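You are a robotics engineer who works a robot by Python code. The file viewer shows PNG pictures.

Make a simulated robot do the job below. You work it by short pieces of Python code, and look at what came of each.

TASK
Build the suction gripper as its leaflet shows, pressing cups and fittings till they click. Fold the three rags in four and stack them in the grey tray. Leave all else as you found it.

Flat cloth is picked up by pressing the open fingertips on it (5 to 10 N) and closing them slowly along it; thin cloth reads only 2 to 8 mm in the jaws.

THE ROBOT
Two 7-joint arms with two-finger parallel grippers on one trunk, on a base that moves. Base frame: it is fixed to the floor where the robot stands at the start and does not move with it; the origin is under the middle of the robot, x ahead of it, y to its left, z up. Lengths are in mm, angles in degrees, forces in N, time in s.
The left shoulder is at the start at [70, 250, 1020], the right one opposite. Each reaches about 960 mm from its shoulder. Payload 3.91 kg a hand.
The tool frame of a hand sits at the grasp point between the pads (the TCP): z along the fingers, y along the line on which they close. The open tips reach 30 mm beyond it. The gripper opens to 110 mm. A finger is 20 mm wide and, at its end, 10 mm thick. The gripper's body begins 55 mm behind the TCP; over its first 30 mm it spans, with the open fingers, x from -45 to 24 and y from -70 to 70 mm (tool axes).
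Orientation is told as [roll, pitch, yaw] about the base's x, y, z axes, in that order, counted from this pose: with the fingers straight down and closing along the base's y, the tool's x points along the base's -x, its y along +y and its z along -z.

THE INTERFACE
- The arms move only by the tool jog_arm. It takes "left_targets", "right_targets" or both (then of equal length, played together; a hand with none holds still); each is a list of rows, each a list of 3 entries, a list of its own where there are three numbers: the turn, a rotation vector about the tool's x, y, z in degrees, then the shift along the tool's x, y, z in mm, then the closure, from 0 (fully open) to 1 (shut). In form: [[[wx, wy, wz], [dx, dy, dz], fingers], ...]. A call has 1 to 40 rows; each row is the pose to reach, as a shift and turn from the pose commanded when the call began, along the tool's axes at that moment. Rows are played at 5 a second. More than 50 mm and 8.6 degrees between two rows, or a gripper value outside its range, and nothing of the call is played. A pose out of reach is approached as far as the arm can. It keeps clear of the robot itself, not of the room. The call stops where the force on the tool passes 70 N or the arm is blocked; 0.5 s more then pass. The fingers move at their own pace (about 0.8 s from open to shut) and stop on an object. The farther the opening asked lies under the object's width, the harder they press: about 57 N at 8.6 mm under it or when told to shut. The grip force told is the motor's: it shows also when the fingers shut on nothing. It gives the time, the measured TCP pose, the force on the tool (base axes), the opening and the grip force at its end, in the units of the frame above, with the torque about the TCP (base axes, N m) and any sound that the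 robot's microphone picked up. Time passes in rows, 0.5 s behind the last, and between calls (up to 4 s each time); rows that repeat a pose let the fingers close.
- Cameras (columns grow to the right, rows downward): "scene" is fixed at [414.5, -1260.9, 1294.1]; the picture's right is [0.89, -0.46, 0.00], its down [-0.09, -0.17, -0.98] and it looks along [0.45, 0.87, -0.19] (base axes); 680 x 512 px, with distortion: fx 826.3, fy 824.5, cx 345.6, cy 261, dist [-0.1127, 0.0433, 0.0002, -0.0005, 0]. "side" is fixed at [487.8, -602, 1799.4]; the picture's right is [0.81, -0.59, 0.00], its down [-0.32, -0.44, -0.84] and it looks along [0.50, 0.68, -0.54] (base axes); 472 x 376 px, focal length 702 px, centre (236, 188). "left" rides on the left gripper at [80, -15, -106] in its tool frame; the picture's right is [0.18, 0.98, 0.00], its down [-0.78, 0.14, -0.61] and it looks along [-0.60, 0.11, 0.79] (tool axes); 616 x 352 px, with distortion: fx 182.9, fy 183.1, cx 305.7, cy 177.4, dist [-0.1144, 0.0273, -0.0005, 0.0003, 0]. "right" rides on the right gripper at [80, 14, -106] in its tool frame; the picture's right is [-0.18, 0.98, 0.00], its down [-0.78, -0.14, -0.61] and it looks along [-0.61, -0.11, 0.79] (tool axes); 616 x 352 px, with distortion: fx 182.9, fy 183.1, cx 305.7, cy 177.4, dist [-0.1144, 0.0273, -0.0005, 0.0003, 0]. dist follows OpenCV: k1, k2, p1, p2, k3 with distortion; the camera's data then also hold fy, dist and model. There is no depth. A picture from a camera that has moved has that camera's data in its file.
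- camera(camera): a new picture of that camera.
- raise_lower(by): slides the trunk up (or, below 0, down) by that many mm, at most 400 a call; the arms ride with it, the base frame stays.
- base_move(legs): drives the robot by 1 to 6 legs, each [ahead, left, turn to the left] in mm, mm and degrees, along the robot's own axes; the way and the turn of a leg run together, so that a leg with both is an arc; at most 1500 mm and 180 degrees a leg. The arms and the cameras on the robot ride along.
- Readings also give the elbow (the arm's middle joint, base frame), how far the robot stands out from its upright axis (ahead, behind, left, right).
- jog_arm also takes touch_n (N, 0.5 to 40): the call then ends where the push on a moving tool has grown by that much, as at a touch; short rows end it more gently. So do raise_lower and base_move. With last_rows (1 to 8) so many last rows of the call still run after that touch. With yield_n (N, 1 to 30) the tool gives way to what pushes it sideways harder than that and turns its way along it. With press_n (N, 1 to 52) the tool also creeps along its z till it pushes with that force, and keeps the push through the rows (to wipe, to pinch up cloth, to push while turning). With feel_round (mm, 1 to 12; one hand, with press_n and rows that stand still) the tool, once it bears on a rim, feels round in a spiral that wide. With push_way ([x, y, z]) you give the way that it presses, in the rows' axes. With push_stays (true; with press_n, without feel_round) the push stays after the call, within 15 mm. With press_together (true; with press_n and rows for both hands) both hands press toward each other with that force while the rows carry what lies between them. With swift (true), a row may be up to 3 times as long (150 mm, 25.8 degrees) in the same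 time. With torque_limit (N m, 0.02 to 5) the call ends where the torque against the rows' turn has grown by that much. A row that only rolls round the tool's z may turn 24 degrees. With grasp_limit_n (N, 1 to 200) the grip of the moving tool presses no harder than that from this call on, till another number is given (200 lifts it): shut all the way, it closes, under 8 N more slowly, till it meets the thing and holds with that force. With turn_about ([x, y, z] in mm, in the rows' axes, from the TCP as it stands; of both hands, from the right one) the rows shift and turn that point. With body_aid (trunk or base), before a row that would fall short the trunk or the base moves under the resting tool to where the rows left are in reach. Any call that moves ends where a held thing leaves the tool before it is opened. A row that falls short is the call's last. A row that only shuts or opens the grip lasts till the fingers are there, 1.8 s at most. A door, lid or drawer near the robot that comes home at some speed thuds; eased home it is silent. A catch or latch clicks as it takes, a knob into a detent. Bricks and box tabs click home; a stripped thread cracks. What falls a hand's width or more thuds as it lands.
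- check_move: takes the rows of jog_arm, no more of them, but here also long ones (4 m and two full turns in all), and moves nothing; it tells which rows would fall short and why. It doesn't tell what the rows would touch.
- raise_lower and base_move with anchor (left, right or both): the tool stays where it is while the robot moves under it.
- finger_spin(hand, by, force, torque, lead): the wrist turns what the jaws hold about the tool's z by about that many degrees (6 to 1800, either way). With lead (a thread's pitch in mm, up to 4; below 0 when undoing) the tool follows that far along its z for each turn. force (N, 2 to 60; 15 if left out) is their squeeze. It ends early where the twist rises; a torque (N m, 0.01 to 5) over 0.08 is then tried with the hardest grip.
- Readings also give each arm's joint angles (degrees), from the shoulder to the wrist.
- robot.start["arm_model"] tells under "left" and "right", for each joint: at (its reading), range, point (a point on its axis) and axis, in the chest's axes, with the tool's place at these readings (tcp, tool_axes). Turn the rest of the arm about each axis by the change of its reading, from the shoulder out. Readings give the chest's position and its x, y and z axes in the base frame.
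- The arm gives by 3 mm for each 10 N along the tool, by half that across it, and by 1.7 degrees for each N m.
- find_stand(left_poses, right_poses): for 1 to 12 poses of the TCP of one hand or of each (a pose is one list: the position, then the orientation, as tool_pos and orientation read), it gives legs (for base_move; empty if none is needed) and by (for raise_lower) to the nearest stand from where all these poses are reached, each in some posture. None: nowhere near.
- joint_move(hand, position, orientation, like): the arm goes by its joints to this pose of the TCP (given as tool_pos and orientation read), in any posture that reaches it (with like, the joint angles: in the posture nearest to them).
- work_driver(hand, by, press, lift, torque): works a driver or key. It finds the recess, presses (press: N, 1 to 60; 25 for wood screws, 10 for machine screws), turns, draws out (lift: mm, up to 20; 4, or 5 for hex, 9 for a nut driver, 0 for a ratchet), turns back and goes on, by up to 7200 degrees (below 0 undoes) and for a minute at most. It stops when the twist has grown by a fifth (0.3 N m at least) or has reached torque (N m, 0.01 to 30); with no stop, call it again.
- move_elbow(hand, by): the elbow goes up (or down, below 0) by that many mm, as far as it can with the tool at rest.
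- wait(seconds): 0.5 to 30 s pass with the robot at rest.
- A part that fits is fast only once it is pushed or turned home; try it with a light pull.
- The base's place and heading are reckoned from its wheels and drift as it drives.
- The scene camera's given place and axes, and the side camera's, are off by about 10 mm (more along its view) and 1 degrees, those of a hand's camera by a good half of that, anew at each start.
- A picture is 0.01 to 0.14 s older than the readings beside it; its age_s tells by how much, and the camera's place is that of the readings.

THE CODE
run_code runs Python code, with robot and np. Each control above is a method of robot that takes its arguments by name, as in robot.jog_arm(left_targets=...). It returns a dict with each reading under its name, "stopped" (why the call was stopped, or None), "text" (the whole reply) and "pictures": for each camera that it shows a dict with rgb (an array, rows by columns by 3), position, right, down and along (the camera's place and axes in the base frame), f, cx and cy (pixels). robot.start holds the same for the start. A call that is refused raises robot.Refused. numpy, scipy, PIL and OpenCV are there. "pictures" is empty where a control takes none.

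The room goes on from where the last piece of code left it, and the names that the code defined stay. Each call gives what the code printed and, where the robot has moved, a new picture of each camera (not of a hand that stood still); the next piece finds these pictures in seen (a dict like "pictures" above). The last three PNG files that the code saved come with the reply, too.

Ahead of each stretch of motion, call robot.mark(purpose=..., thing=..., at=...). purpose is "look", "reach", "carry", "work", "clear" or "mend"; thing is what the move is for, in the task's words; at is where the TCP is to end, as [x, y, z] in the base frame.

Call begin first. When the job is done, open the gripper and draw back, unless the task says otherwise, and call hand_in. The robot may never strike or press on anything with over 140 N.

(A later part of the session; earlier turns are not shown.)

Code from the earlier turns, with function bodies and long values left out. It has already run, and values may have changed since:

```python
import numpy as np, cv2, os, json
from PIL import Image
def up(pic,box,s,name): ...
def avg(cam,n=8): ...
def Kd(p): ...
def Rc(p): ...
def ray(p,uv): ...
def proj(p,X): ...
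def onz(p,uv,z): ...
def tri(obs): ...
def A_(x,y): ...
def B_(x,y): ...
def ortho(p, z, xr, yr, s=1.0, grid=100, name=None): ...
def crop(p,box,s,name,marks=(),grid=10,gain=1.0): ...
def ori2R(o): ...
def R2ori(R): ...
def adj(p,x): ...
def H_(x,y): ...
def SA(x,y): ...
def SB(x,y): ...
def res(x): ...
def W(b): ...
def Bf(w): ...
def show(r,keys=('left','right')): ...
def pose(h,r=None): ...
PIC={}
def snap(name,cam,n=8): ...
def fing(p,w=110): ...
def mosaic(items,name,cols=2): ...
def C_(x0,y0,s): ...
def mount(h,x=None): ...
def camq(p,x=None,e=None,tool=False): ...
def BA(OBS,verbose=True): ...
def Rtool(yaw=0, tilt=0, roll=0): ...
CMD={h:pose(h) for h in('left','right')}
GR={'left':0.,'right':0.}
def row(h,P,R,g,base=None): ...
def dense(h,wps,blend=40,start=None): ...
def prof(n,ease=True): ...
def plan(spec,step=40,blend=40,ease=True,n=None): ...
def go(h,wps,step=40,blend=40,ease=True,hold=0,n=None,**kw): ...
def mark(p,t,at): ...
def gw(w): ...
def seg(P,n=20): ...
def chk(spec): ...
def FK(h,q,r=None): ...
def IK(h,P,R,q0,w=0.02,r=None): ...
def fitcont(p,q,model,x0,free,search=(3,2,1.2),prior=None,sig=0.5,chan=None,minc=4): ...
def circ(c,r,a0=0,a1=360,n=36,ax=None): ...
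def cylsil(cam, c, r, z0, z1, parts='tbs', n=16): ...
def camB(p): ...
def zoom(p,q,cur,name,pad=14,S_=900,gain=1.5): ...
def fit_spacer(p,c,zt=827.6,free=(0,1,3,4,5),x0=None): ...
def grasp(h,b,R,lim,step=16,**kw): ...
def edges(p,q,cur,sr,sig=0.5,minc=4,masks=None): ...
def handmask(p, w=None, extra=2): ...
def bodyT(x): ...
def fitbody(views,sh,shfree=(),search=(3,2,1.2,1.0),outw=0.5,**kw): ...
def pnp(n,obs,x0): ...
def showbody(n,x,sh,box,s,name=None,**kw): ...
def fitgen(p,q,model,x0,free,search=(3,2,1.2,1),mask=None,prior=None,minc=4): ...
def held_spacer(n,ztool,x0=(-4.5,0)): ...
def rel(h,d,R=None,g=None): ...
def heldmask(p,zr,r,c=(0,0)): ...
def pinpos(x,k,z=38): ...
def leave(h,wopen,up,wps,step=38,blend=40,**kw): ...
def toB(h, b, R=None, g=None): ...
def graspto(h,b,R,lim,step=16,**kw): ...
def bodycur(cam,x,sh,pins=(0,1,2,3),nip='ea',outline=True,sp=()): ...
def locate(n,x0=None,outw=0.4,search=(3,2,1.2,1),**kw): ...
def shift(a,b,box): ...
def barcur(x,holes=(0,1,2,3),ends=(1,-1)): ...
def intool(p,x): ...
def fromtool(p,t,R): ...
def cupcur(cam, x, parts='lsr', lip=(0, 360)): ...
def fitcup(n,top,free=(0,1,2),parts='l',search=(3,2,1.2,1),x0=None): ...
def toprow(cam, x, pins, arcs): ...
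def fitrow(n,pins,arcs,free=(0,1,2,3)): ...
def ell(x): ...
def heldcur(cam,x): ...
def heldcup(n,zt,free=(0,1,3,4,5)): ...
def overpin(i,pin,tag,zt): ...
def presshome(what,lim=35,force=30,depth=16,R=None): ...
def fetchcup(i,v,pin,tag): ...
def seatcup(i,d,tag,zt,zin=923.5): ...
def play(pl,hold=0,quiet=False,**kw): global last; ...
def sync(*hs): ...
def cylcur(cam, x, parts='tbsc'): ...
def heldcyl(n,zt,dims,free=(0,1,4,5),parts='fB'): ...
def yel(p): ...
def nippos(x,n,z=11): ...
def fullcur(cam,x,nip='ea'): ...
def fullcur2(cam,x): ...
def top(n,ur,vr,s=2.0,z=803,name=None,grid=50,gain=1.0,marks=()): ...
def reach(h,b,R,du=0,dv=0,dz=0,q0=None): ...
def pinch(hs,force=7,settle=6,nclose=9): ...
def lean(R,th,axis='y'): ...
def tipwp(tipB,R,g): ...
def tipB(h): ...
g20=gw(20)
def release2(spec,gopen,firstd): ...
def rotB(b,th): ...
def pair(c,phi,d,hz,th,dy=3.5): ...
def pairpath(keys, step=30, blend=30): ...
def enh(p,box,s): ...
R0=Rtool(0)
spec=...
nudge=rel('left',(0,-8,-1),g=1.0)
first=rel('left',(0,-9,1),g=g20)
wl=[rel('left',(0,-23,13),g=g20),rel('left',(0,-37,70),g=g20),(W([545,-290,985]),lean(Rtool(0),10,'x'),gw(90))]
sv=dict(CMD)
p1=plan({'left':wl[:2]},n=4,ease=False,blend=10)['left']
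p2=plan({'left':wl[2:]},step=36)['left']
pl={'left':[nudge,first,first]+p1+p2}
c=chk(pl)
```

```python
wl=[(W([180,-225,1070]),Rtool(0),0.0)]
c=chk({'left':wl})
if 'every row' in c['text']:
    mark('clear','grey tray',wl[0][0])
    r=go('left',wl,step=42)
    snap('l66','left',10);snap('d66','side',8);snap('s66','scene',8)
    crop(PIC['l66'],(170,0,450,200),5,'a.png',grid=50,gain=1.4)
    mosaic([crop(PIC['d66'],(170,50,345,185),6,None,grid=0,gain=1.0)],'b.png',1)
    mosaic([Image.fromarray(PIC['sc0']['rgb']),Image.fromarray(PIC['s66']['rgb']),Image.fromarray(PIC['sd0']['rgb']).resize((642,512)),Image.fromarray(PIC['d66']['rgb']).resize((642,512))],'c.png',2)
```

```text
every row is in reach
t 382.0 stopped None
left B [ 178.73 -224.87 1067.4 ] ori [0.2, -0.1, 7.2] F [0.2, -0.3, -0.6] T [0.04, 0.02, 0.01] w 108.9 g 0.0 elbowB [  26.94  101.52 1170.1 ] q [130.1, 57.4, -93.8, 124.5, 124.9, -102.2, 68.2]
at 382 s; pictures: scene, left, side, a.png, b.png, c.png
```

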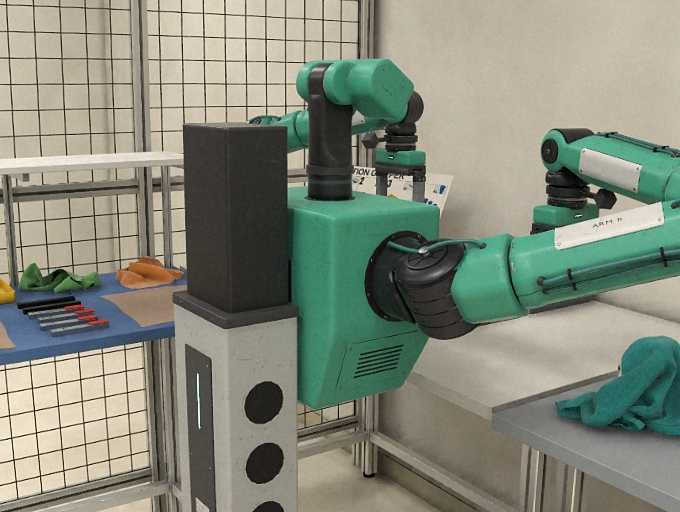

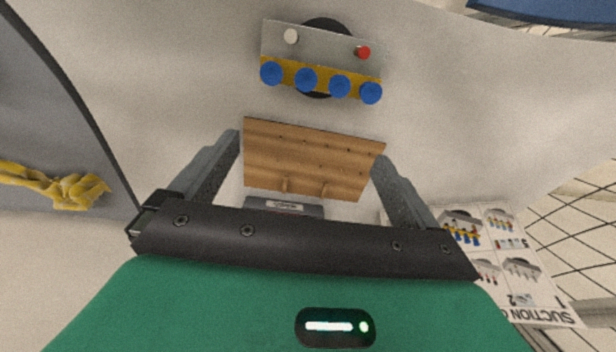

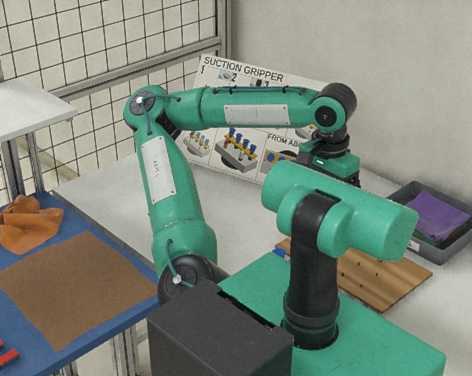

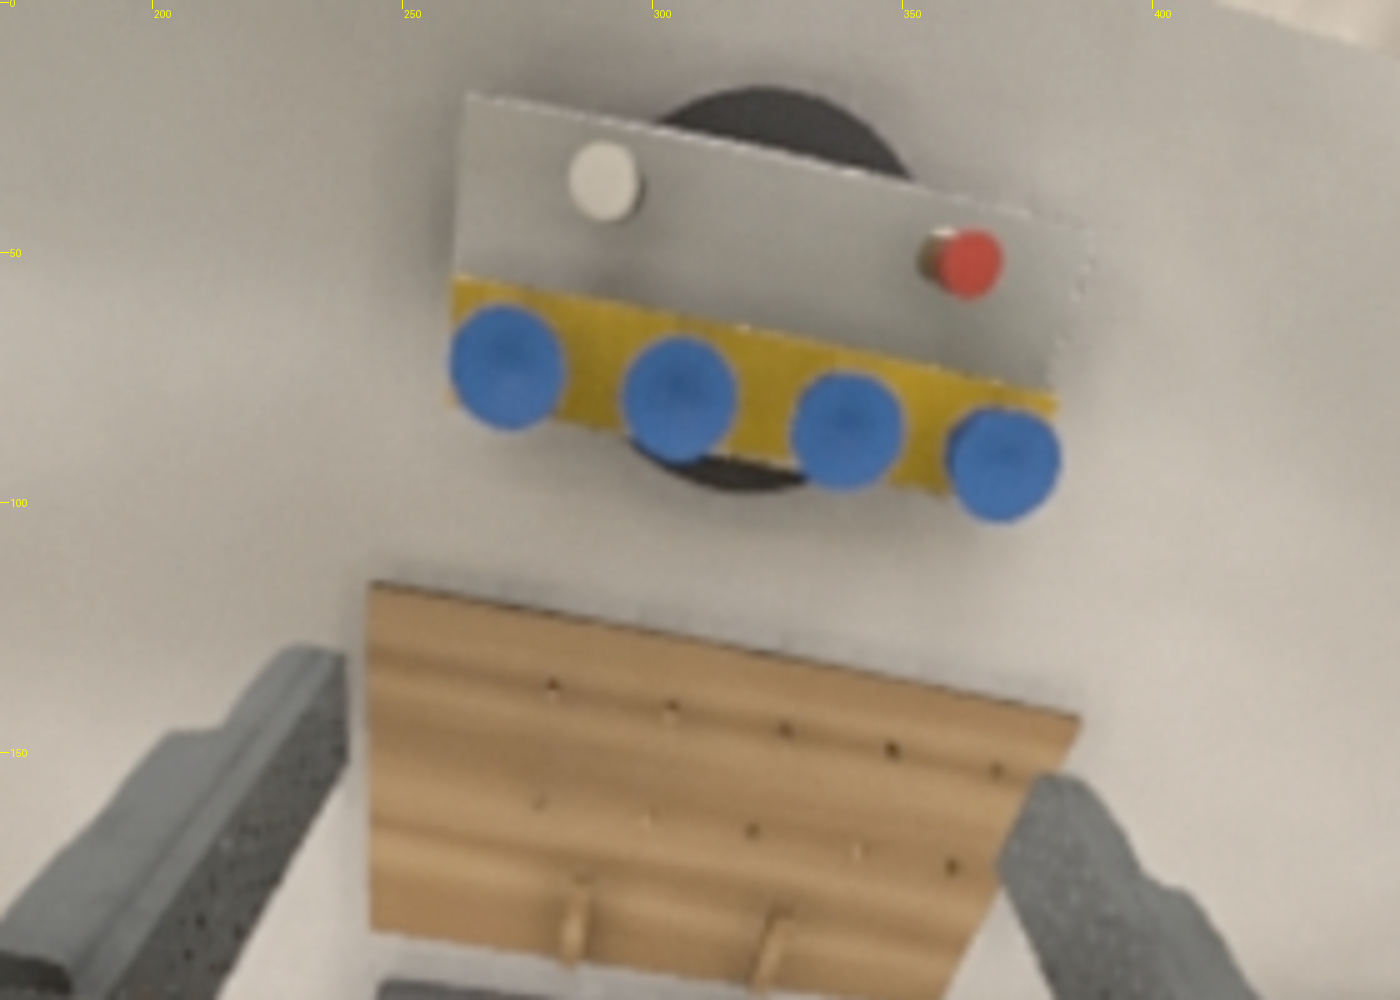

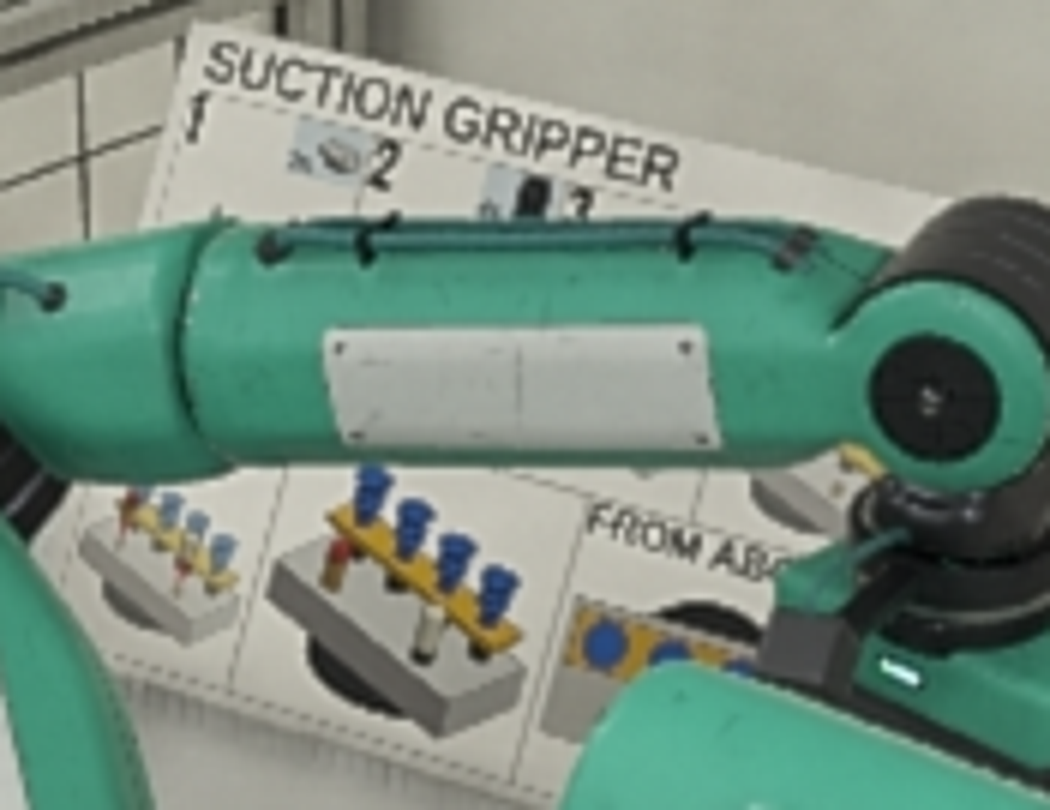

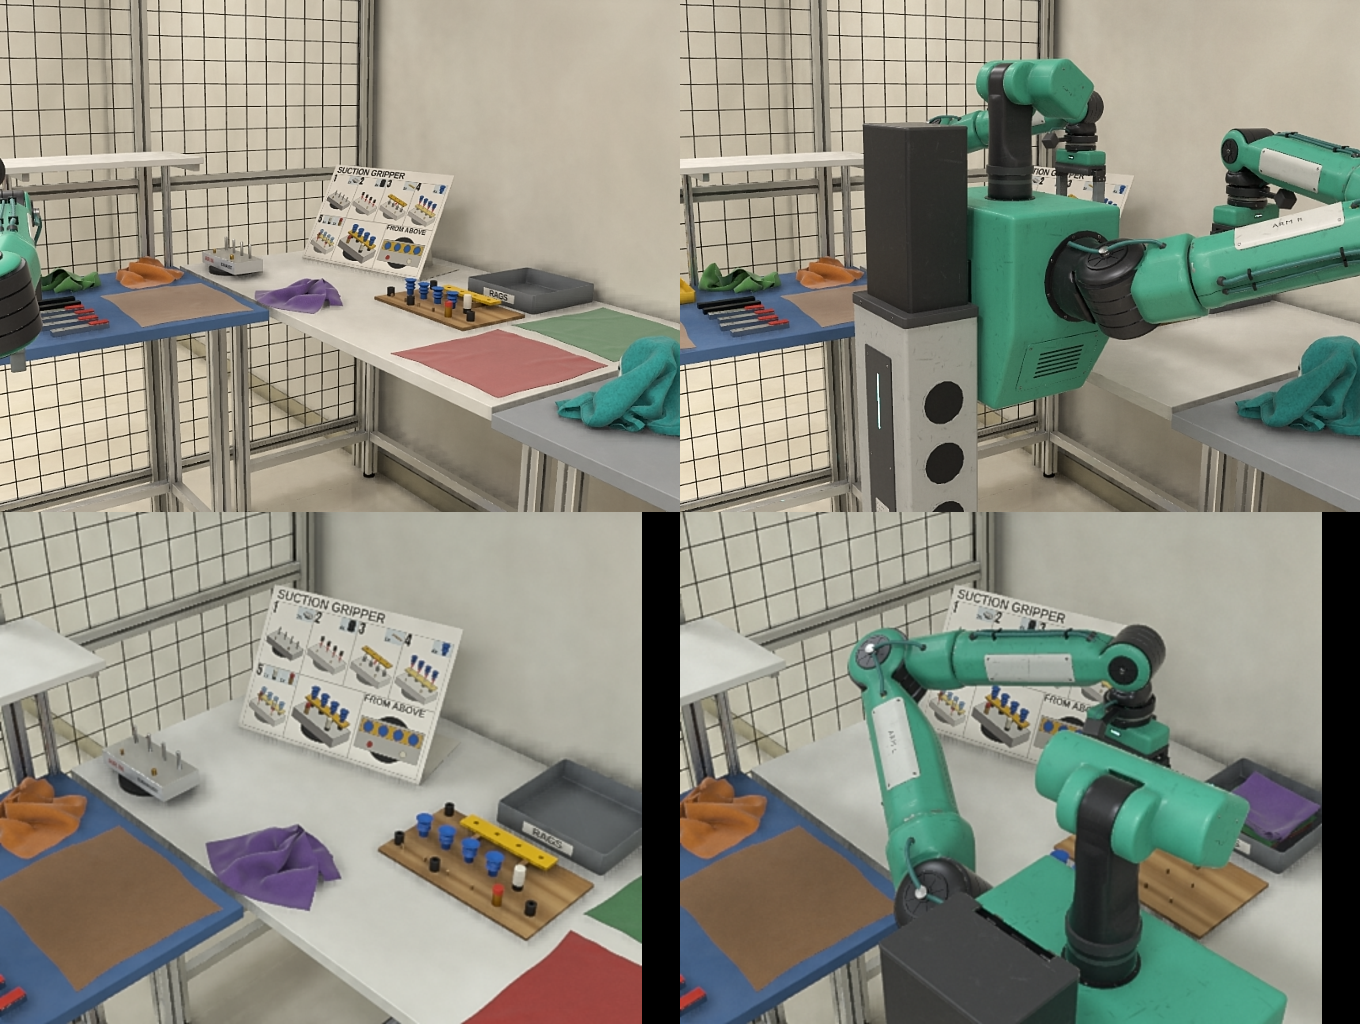

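```python
mosaic([crop(PIC['sd0'],(172,50,345,205),5.5,None,grid=0),crop(PIC['sc0'],(300,160,460,285),5.5,None,grid=0)],'d.png',2)
ims=[Image.fromarray(PIC[k]['rgb']) for k in('l2','l3','l4','l5','l6','l7','l8','l9','l10')]
mosaic(ims,'e.png',3)
```

```text
at 382 s; pictures: d.png, e.png
```

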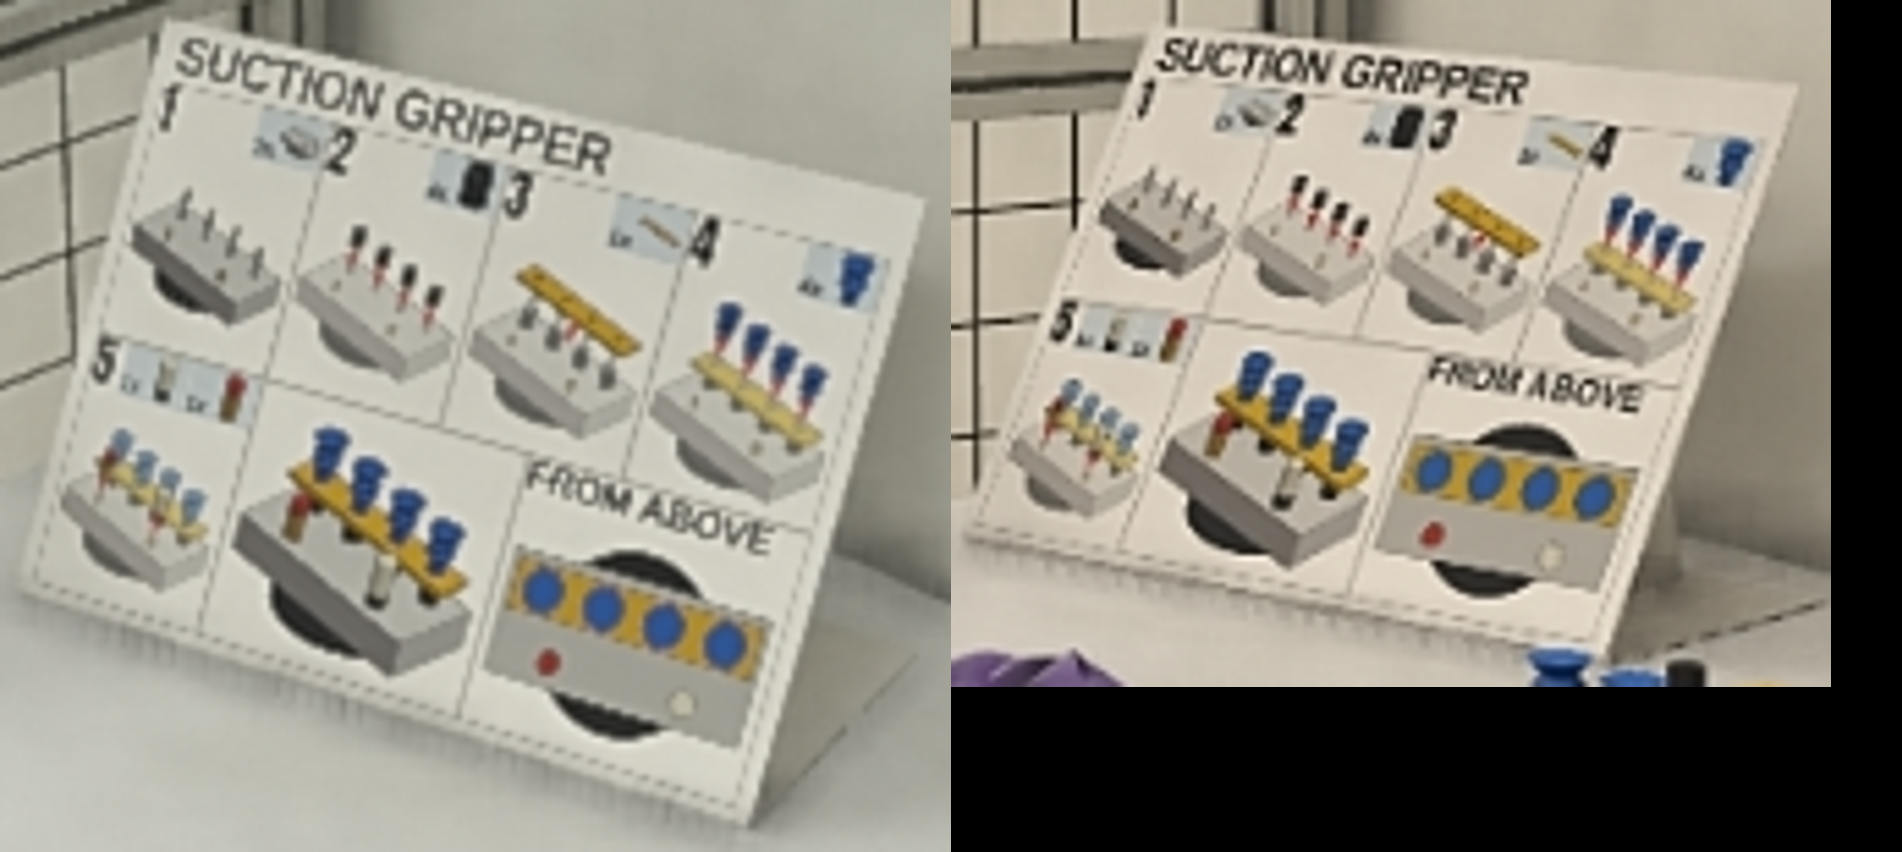

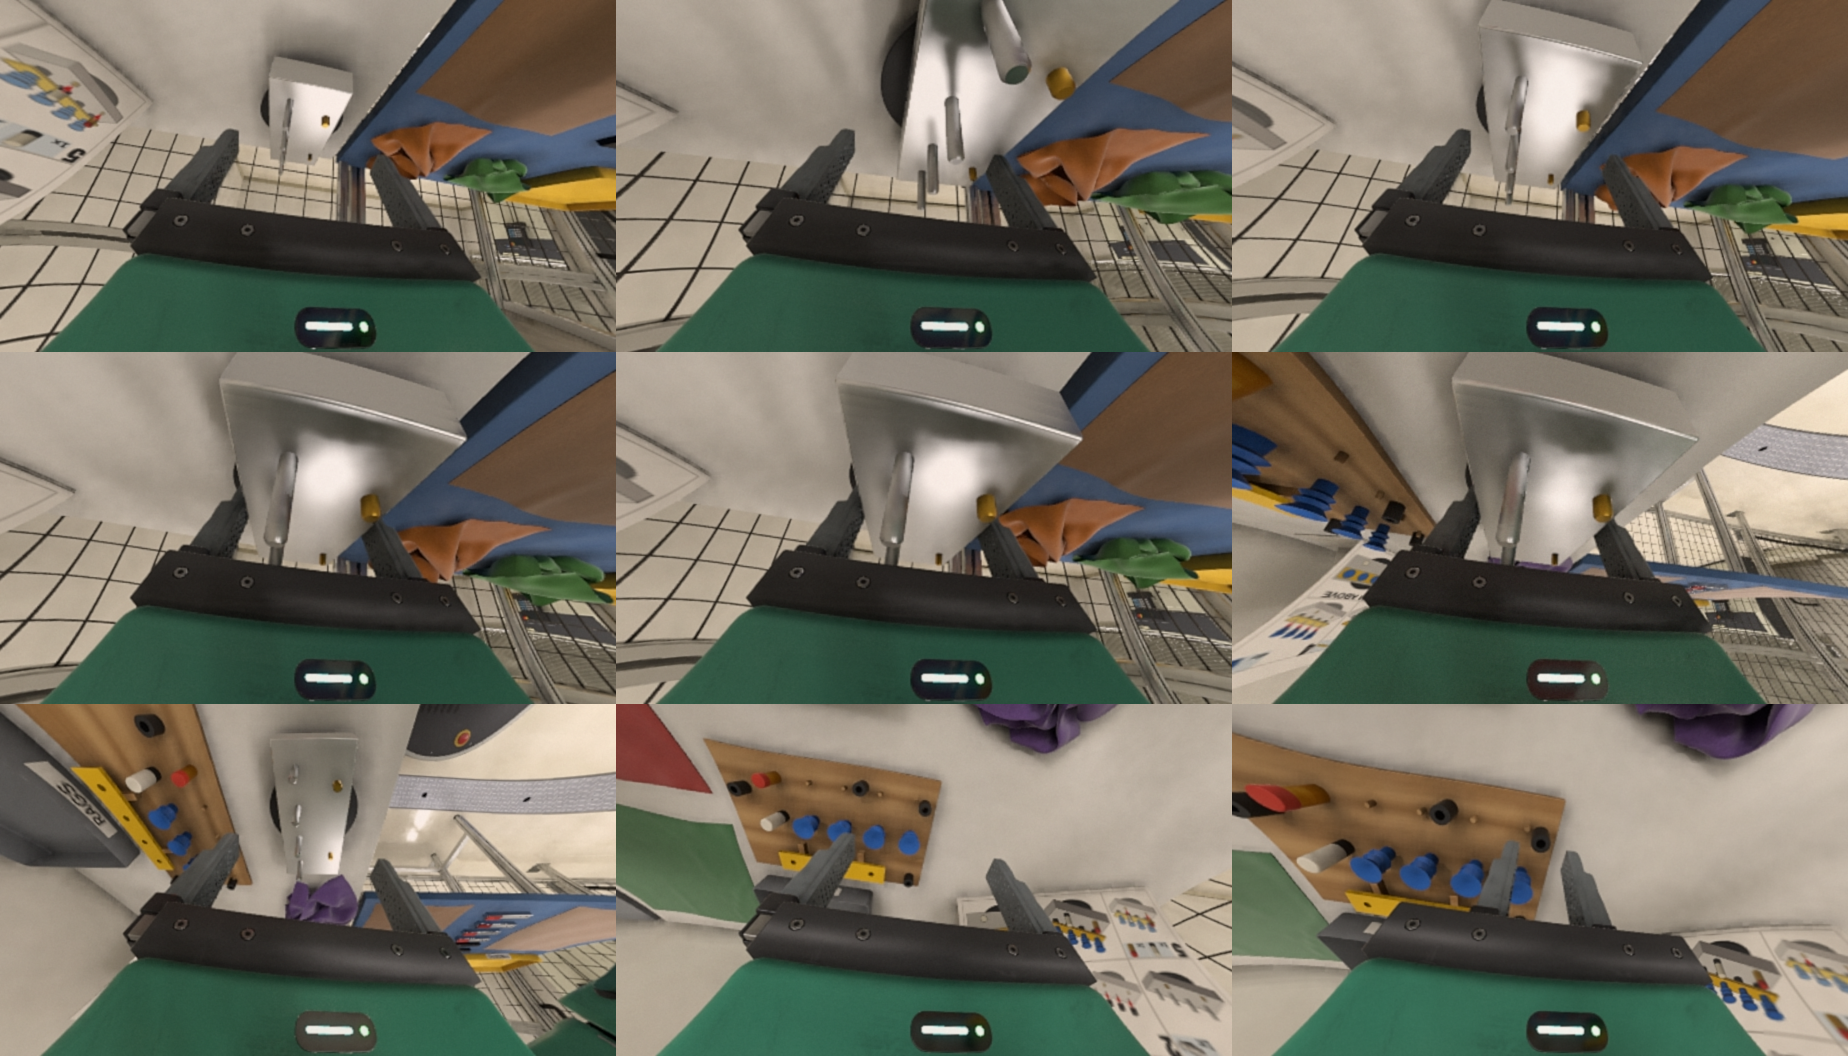

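Request:
hand_in()

```text
Handed in.
```

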